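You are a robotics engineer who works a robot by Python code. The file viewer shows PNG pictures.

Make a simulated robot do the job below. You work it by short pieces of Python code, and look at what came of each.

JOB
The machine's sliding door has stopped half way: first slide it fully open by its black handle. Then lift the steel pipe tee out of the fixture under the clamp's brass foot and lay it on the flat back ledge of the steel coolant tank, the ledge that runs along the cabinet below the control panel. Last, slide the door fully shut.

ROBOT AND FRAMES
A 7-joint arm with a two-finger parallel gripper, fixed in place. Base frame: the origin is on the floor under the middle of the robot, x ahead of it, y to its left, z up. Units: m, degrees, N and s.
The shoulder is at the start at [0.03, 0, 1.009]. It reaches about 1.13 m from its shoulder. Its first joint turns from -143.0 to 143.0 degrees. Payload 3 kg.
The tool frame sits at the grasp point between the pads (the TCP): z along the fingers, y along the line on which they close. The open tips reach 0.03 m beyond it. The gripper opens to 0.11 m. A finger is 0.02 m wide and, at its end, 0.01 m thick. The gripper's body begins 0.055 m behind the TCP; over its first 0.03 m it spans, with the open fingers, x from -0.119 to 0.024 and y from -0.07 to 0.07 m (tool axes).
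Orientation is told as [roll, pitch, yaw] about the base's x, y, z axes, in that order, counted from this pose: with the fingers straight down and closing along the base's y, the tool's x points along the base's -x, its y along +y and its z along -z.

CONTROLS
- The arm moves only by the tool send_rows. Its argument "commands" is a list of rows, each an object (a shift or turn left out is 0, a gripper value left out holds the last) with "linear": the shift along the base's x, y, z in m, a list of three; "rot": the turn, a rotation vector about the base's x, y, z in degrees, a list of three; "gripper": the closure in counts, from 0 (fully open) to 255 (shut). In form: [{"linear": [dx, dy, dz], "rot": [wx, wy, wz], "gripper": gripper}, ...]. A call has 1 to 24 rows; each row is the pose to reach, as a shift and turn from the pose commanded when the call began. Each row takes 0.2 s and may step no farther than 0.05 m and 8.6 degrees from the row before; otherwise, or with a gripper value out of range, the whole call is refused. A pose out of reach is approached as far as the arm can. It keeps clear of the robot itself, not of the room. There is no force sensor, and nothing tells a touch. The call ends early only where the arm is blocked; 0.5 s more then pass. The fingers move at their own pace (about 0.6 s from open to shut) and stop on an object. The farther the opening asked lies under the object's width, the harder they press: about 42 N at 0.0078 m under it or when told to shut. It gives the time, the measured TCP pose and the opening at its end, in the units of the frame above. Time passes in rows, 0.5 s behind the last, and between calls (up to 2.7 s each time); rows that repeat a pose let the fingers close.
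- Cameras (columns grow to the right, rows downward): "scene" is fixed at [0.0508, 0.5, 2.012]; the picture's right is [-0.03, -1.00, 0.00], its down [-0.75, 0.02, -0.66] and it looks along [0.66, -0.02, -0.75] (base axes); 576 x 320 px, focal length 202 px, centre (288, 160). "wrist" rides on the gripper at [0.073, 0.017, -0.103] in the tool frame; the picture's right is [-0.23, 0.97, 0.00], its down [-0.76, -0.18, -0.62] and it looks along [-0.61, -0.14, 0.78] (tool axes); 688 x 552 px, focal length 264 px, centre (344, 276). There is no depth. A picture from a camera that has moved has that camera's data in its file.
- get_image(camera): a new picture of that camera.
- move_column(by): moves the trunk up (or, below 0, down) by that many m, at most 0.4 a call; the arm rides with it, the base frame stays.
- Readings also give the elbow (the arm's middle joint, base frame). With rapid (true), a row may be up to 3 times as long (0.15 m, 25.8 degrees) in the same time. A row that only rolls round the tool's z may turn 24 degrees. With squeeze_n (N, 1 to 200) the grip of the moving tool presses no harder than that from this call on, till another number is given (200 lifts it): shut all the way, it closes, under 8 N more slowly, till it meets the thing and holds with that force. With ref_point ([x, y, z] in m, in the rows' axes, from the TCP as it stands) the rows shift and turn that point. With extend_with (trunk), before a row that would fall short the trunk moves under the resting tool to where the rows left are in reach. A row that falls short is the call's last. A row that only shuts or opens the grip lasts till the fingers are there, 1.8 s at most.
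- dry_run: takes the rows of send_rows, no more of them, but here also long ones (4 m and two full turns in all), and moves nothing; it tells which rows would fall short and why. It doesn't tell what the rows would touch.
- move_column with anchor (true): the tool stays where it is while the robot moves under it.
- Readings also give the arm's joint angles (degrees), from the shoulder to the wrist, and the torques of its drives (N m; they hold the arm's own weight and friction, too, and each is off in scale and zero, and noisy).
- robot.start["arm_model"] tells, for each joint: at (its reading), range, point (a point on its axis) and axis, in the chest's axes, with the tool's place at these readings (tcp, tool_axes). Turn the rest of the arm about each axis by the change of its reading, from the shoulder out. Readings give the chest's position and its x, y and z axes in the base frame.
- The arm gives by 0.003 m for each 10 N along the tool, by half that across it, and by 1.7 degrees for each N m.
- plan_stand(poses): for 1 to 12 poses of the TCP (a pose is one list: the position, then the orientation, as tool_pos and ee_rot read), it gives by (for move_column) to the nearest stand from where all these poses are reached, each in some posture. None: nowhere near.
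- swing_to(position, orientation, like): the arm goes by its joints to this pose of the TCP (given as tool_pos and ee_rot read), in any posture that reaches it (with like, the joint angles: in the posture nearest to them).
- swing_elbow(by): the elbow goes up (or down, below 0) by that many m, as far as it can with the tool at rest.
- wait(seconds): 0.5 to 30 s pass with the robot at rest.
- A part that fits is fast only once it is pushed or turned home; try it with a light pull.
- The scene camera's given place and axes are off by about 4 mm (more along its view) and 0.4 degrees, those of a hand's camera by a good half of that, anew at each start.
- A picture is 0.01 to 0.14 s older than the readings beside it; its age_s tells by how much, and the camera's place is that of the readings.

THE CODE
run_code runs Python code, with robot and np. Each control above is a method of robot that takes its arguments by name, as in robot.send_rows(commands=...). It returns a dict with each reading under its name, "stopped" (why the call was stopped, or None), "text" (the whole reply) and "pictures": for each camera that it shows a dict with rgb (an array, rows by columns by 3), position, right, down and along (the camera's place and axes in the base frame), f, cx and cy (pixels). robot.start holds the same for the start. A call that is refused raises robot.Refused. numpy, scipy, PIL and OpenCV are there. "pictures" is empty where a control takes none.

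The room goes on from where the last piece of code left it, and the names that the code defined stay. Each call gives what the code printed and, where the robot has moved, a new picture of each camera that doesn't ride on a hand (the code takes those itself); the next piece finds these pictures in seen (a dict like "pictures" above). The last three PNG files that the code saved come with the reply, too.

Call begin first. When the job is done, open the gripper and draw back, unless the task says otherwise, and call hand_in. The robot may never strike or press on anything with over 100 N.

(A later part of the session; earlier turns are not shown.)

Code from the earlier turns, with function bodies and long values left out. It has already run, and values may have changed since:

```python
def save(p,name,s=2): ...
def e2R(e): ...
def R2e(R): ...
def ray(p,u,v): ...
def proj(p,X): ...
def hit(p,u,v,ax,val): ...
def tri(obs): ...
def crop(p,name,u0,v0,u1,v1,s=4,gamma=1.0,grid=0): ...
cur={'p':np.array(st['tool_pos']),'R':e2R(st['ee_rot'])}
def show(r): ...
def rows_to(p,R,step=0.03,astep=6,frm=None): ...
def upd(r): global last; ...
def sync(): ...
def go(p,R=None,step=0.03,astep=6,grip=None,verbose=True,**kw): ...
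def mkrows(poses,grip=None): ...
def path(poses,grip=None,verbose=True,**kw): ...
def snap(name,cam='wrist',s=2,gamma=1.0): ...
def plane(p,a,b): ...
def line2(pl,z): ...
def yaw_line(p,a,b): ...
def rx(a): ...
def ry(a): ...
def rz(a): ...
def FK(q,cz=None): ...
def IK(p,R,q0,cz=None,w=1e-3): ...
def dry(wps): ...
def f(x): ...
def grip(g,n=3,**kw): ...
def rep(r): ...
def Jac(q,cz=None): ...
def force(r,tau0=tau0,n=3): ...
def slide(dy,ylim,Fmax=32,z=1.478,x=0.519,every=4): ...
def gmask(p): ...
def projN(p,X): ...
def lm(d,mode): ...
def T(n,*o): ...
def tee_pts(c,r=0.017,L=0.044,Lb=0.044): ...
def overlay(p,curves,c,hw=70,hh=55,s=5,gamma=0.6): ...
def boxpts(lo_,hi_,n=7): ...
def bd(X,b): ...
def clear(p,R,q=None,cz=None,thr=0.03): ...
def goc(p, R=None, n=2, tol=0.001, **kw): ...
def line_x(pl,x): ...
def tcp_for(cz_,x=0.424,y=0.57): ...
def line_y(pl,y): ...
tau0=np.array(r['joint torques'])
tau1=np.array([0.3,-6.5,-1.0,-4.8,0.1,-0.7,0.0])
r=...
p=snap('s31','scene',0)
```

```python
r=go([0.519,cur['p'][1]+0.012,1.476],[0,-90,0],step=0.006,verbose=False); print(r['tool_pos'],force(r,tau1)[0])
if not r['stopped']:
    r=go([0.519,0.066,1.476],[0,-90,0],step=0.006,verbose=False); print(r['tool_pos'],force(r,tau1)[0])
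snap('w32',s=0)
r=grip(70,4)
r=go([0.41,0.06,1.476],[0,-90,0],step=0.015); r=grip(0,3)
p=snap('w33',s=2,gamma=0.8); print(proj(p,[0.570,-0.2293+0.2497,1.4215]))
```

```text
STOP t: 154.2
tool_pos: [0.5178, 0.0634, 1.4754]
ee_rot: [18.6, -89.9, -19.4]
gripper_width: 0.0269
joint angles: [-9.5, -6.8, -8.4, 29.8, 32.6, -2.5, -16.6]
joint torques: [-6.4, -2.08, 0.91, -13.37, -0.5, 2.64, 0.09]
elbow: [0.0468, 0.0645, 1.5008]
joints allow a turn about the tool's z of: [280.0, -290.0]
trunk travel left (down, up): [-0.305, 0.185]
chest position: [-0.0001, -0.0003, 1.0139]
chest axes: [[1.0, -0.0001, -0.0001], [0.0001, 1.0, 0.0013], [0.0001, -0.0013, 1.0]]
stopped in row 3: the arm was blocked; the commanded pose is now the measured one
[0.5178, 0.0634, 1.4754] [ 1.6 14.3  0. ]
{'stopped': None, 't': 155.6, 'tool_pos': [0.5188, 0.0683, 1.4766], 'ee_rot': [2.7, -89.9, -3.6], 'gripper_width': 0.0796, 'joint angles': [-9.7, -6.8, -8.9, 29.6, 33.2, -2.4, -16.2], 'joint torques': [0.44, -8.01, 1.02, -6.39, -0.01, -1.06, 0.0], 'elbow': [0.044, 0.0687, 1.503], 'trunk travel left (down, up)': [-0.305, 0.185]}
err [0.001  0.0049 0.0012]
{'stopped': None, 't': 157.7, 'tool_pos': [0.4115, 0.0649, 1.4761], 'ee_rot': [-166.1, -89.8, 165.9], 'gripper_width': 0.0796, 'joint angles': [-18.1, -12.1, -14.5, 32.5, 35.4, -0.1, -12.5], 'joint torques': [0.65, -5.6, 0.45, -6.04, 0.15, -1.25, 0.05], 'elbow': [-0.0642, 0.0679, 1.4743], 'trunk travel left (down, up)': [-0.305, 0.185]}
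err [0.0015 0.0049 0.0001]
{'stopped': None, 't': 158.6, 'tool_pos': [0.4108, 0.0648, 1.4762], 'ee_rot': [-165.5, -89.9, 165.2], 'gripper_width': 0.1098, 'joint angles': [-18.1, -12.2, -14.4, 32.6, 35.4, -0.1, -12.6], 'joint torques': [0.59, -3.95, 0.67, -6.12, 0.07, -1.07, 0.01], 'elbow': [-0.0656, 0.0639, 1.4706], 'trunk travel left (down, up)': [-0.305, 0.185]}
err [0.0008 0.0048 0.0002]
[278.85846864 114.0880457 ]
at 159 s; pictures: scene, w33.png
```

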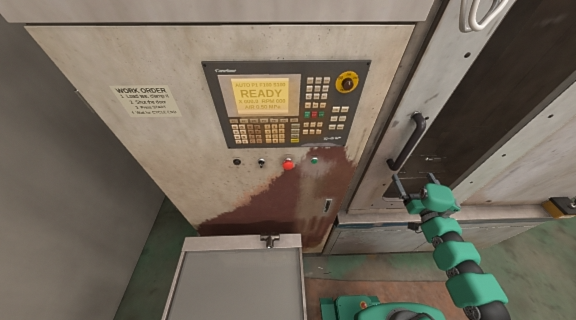

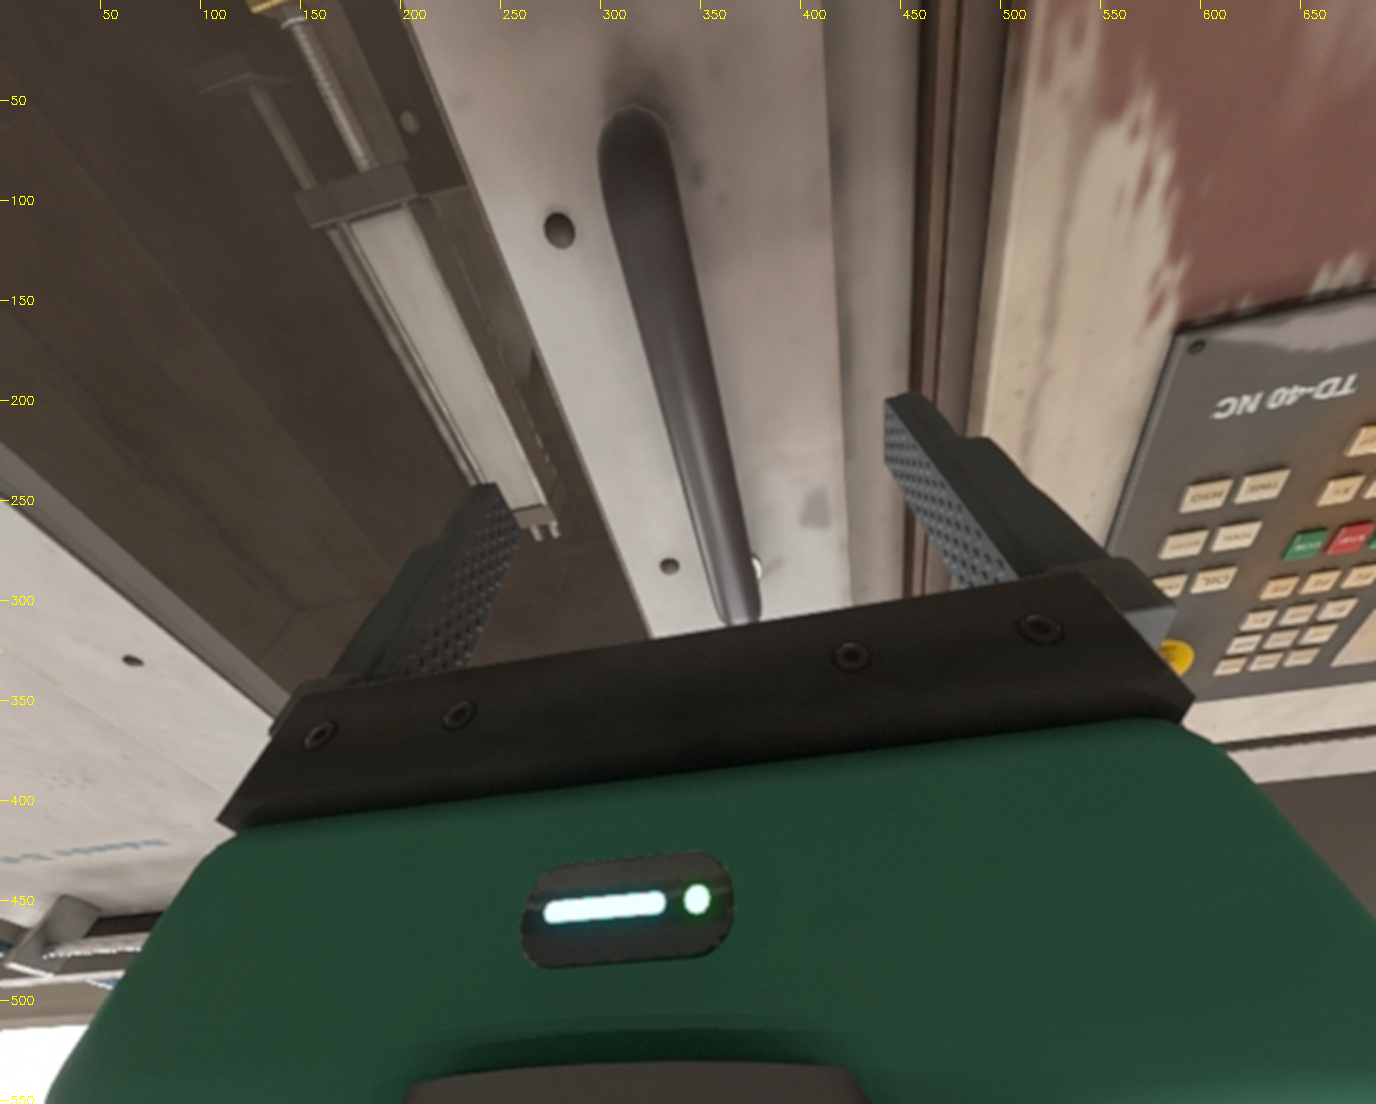

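```python
t=dry([([0.35,0.03,1.42],[0,-45,0])]); print(t)
if t.startswith('every'): r=goc([0.35,0.03,1.42],[0,-45,0],step=0.02,astep=5,n=0)
r=robot.wait(seconds=2); upd(r)
snap('w34',s=1,gamma=0.9); p=snap('s34','scene',3)
```

```text
every row is in reach
at [0.3533, 0.0377, 1.4197] [0.0, -44.9, 0.2] bias [1.9 2.9 0.9] q [11.7, -10.4, -7.9, 23.9, 25.2, 23.9, -12.9] tau [0.55, -3.5, 2.23, -5.55, 0.53, -0.84, 0.05] w 0.1098
  clear []
at 163 s; pictures: scene, w34.png, s34.png
```

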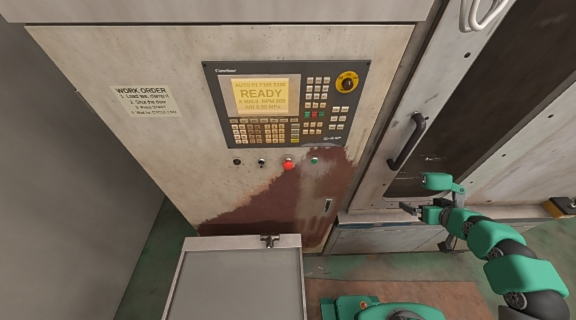

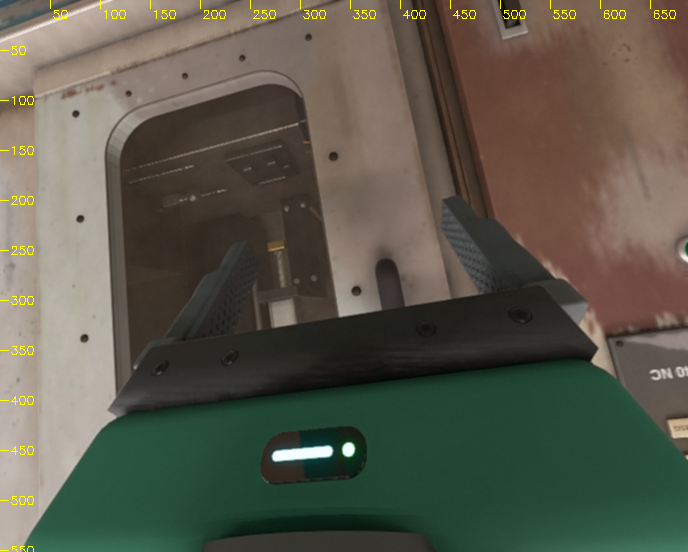

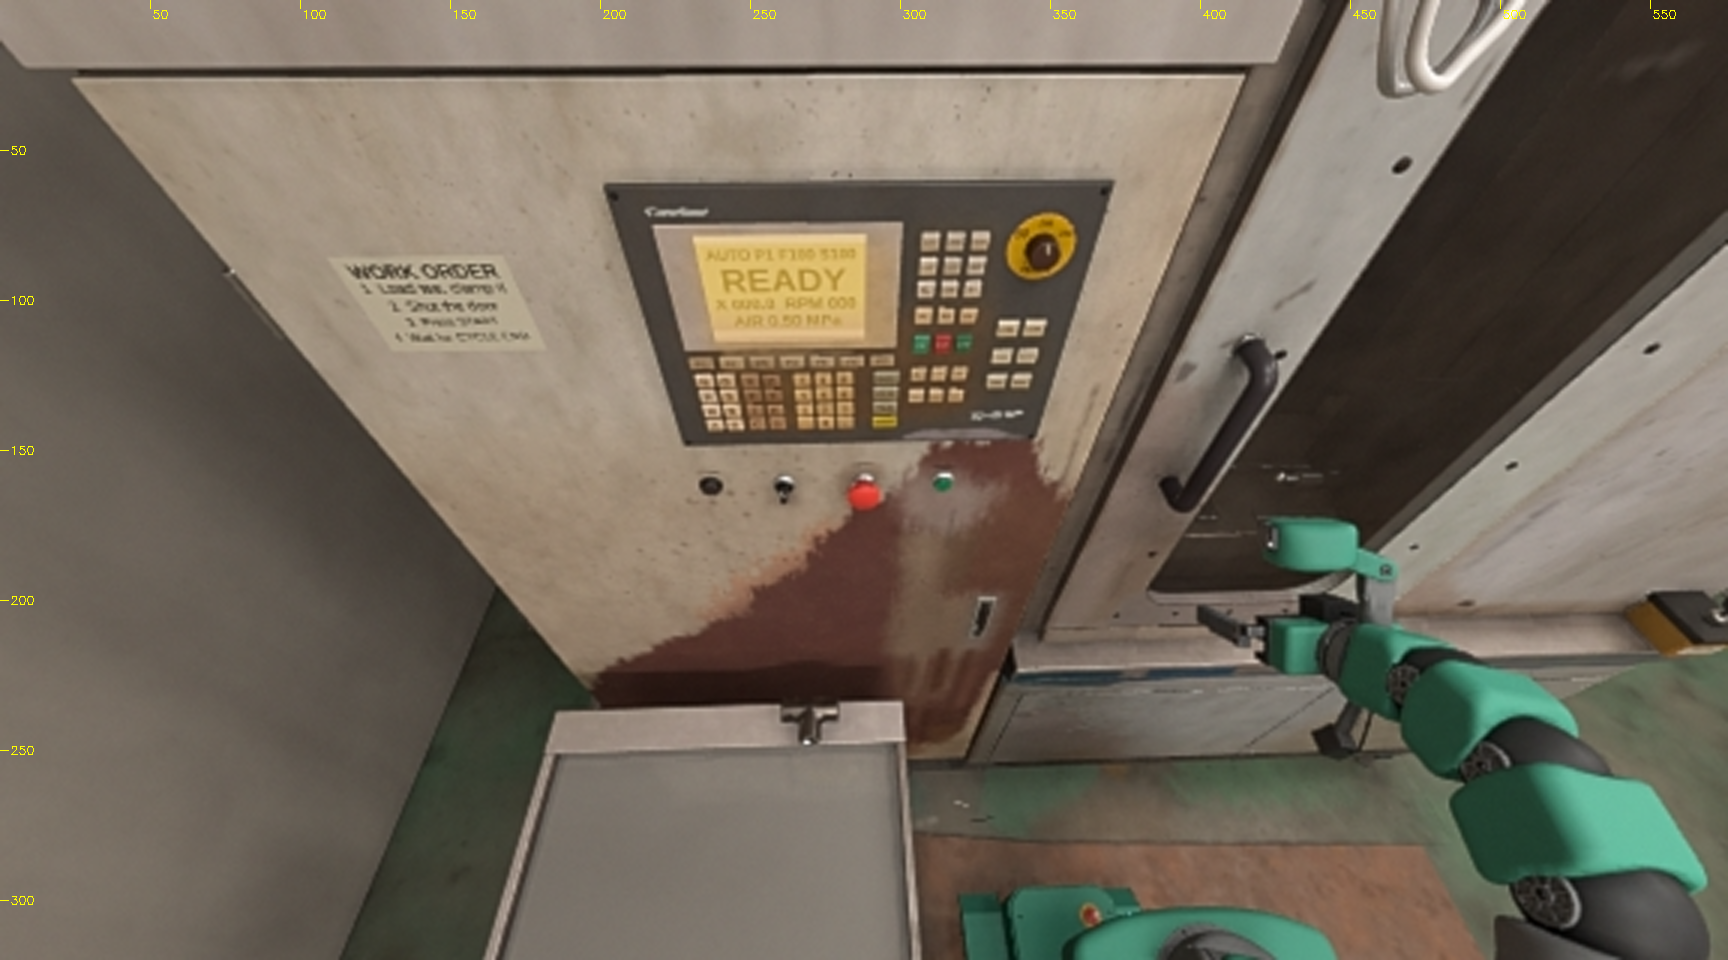

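Request:
hand_in()

```text
Handed in.
```

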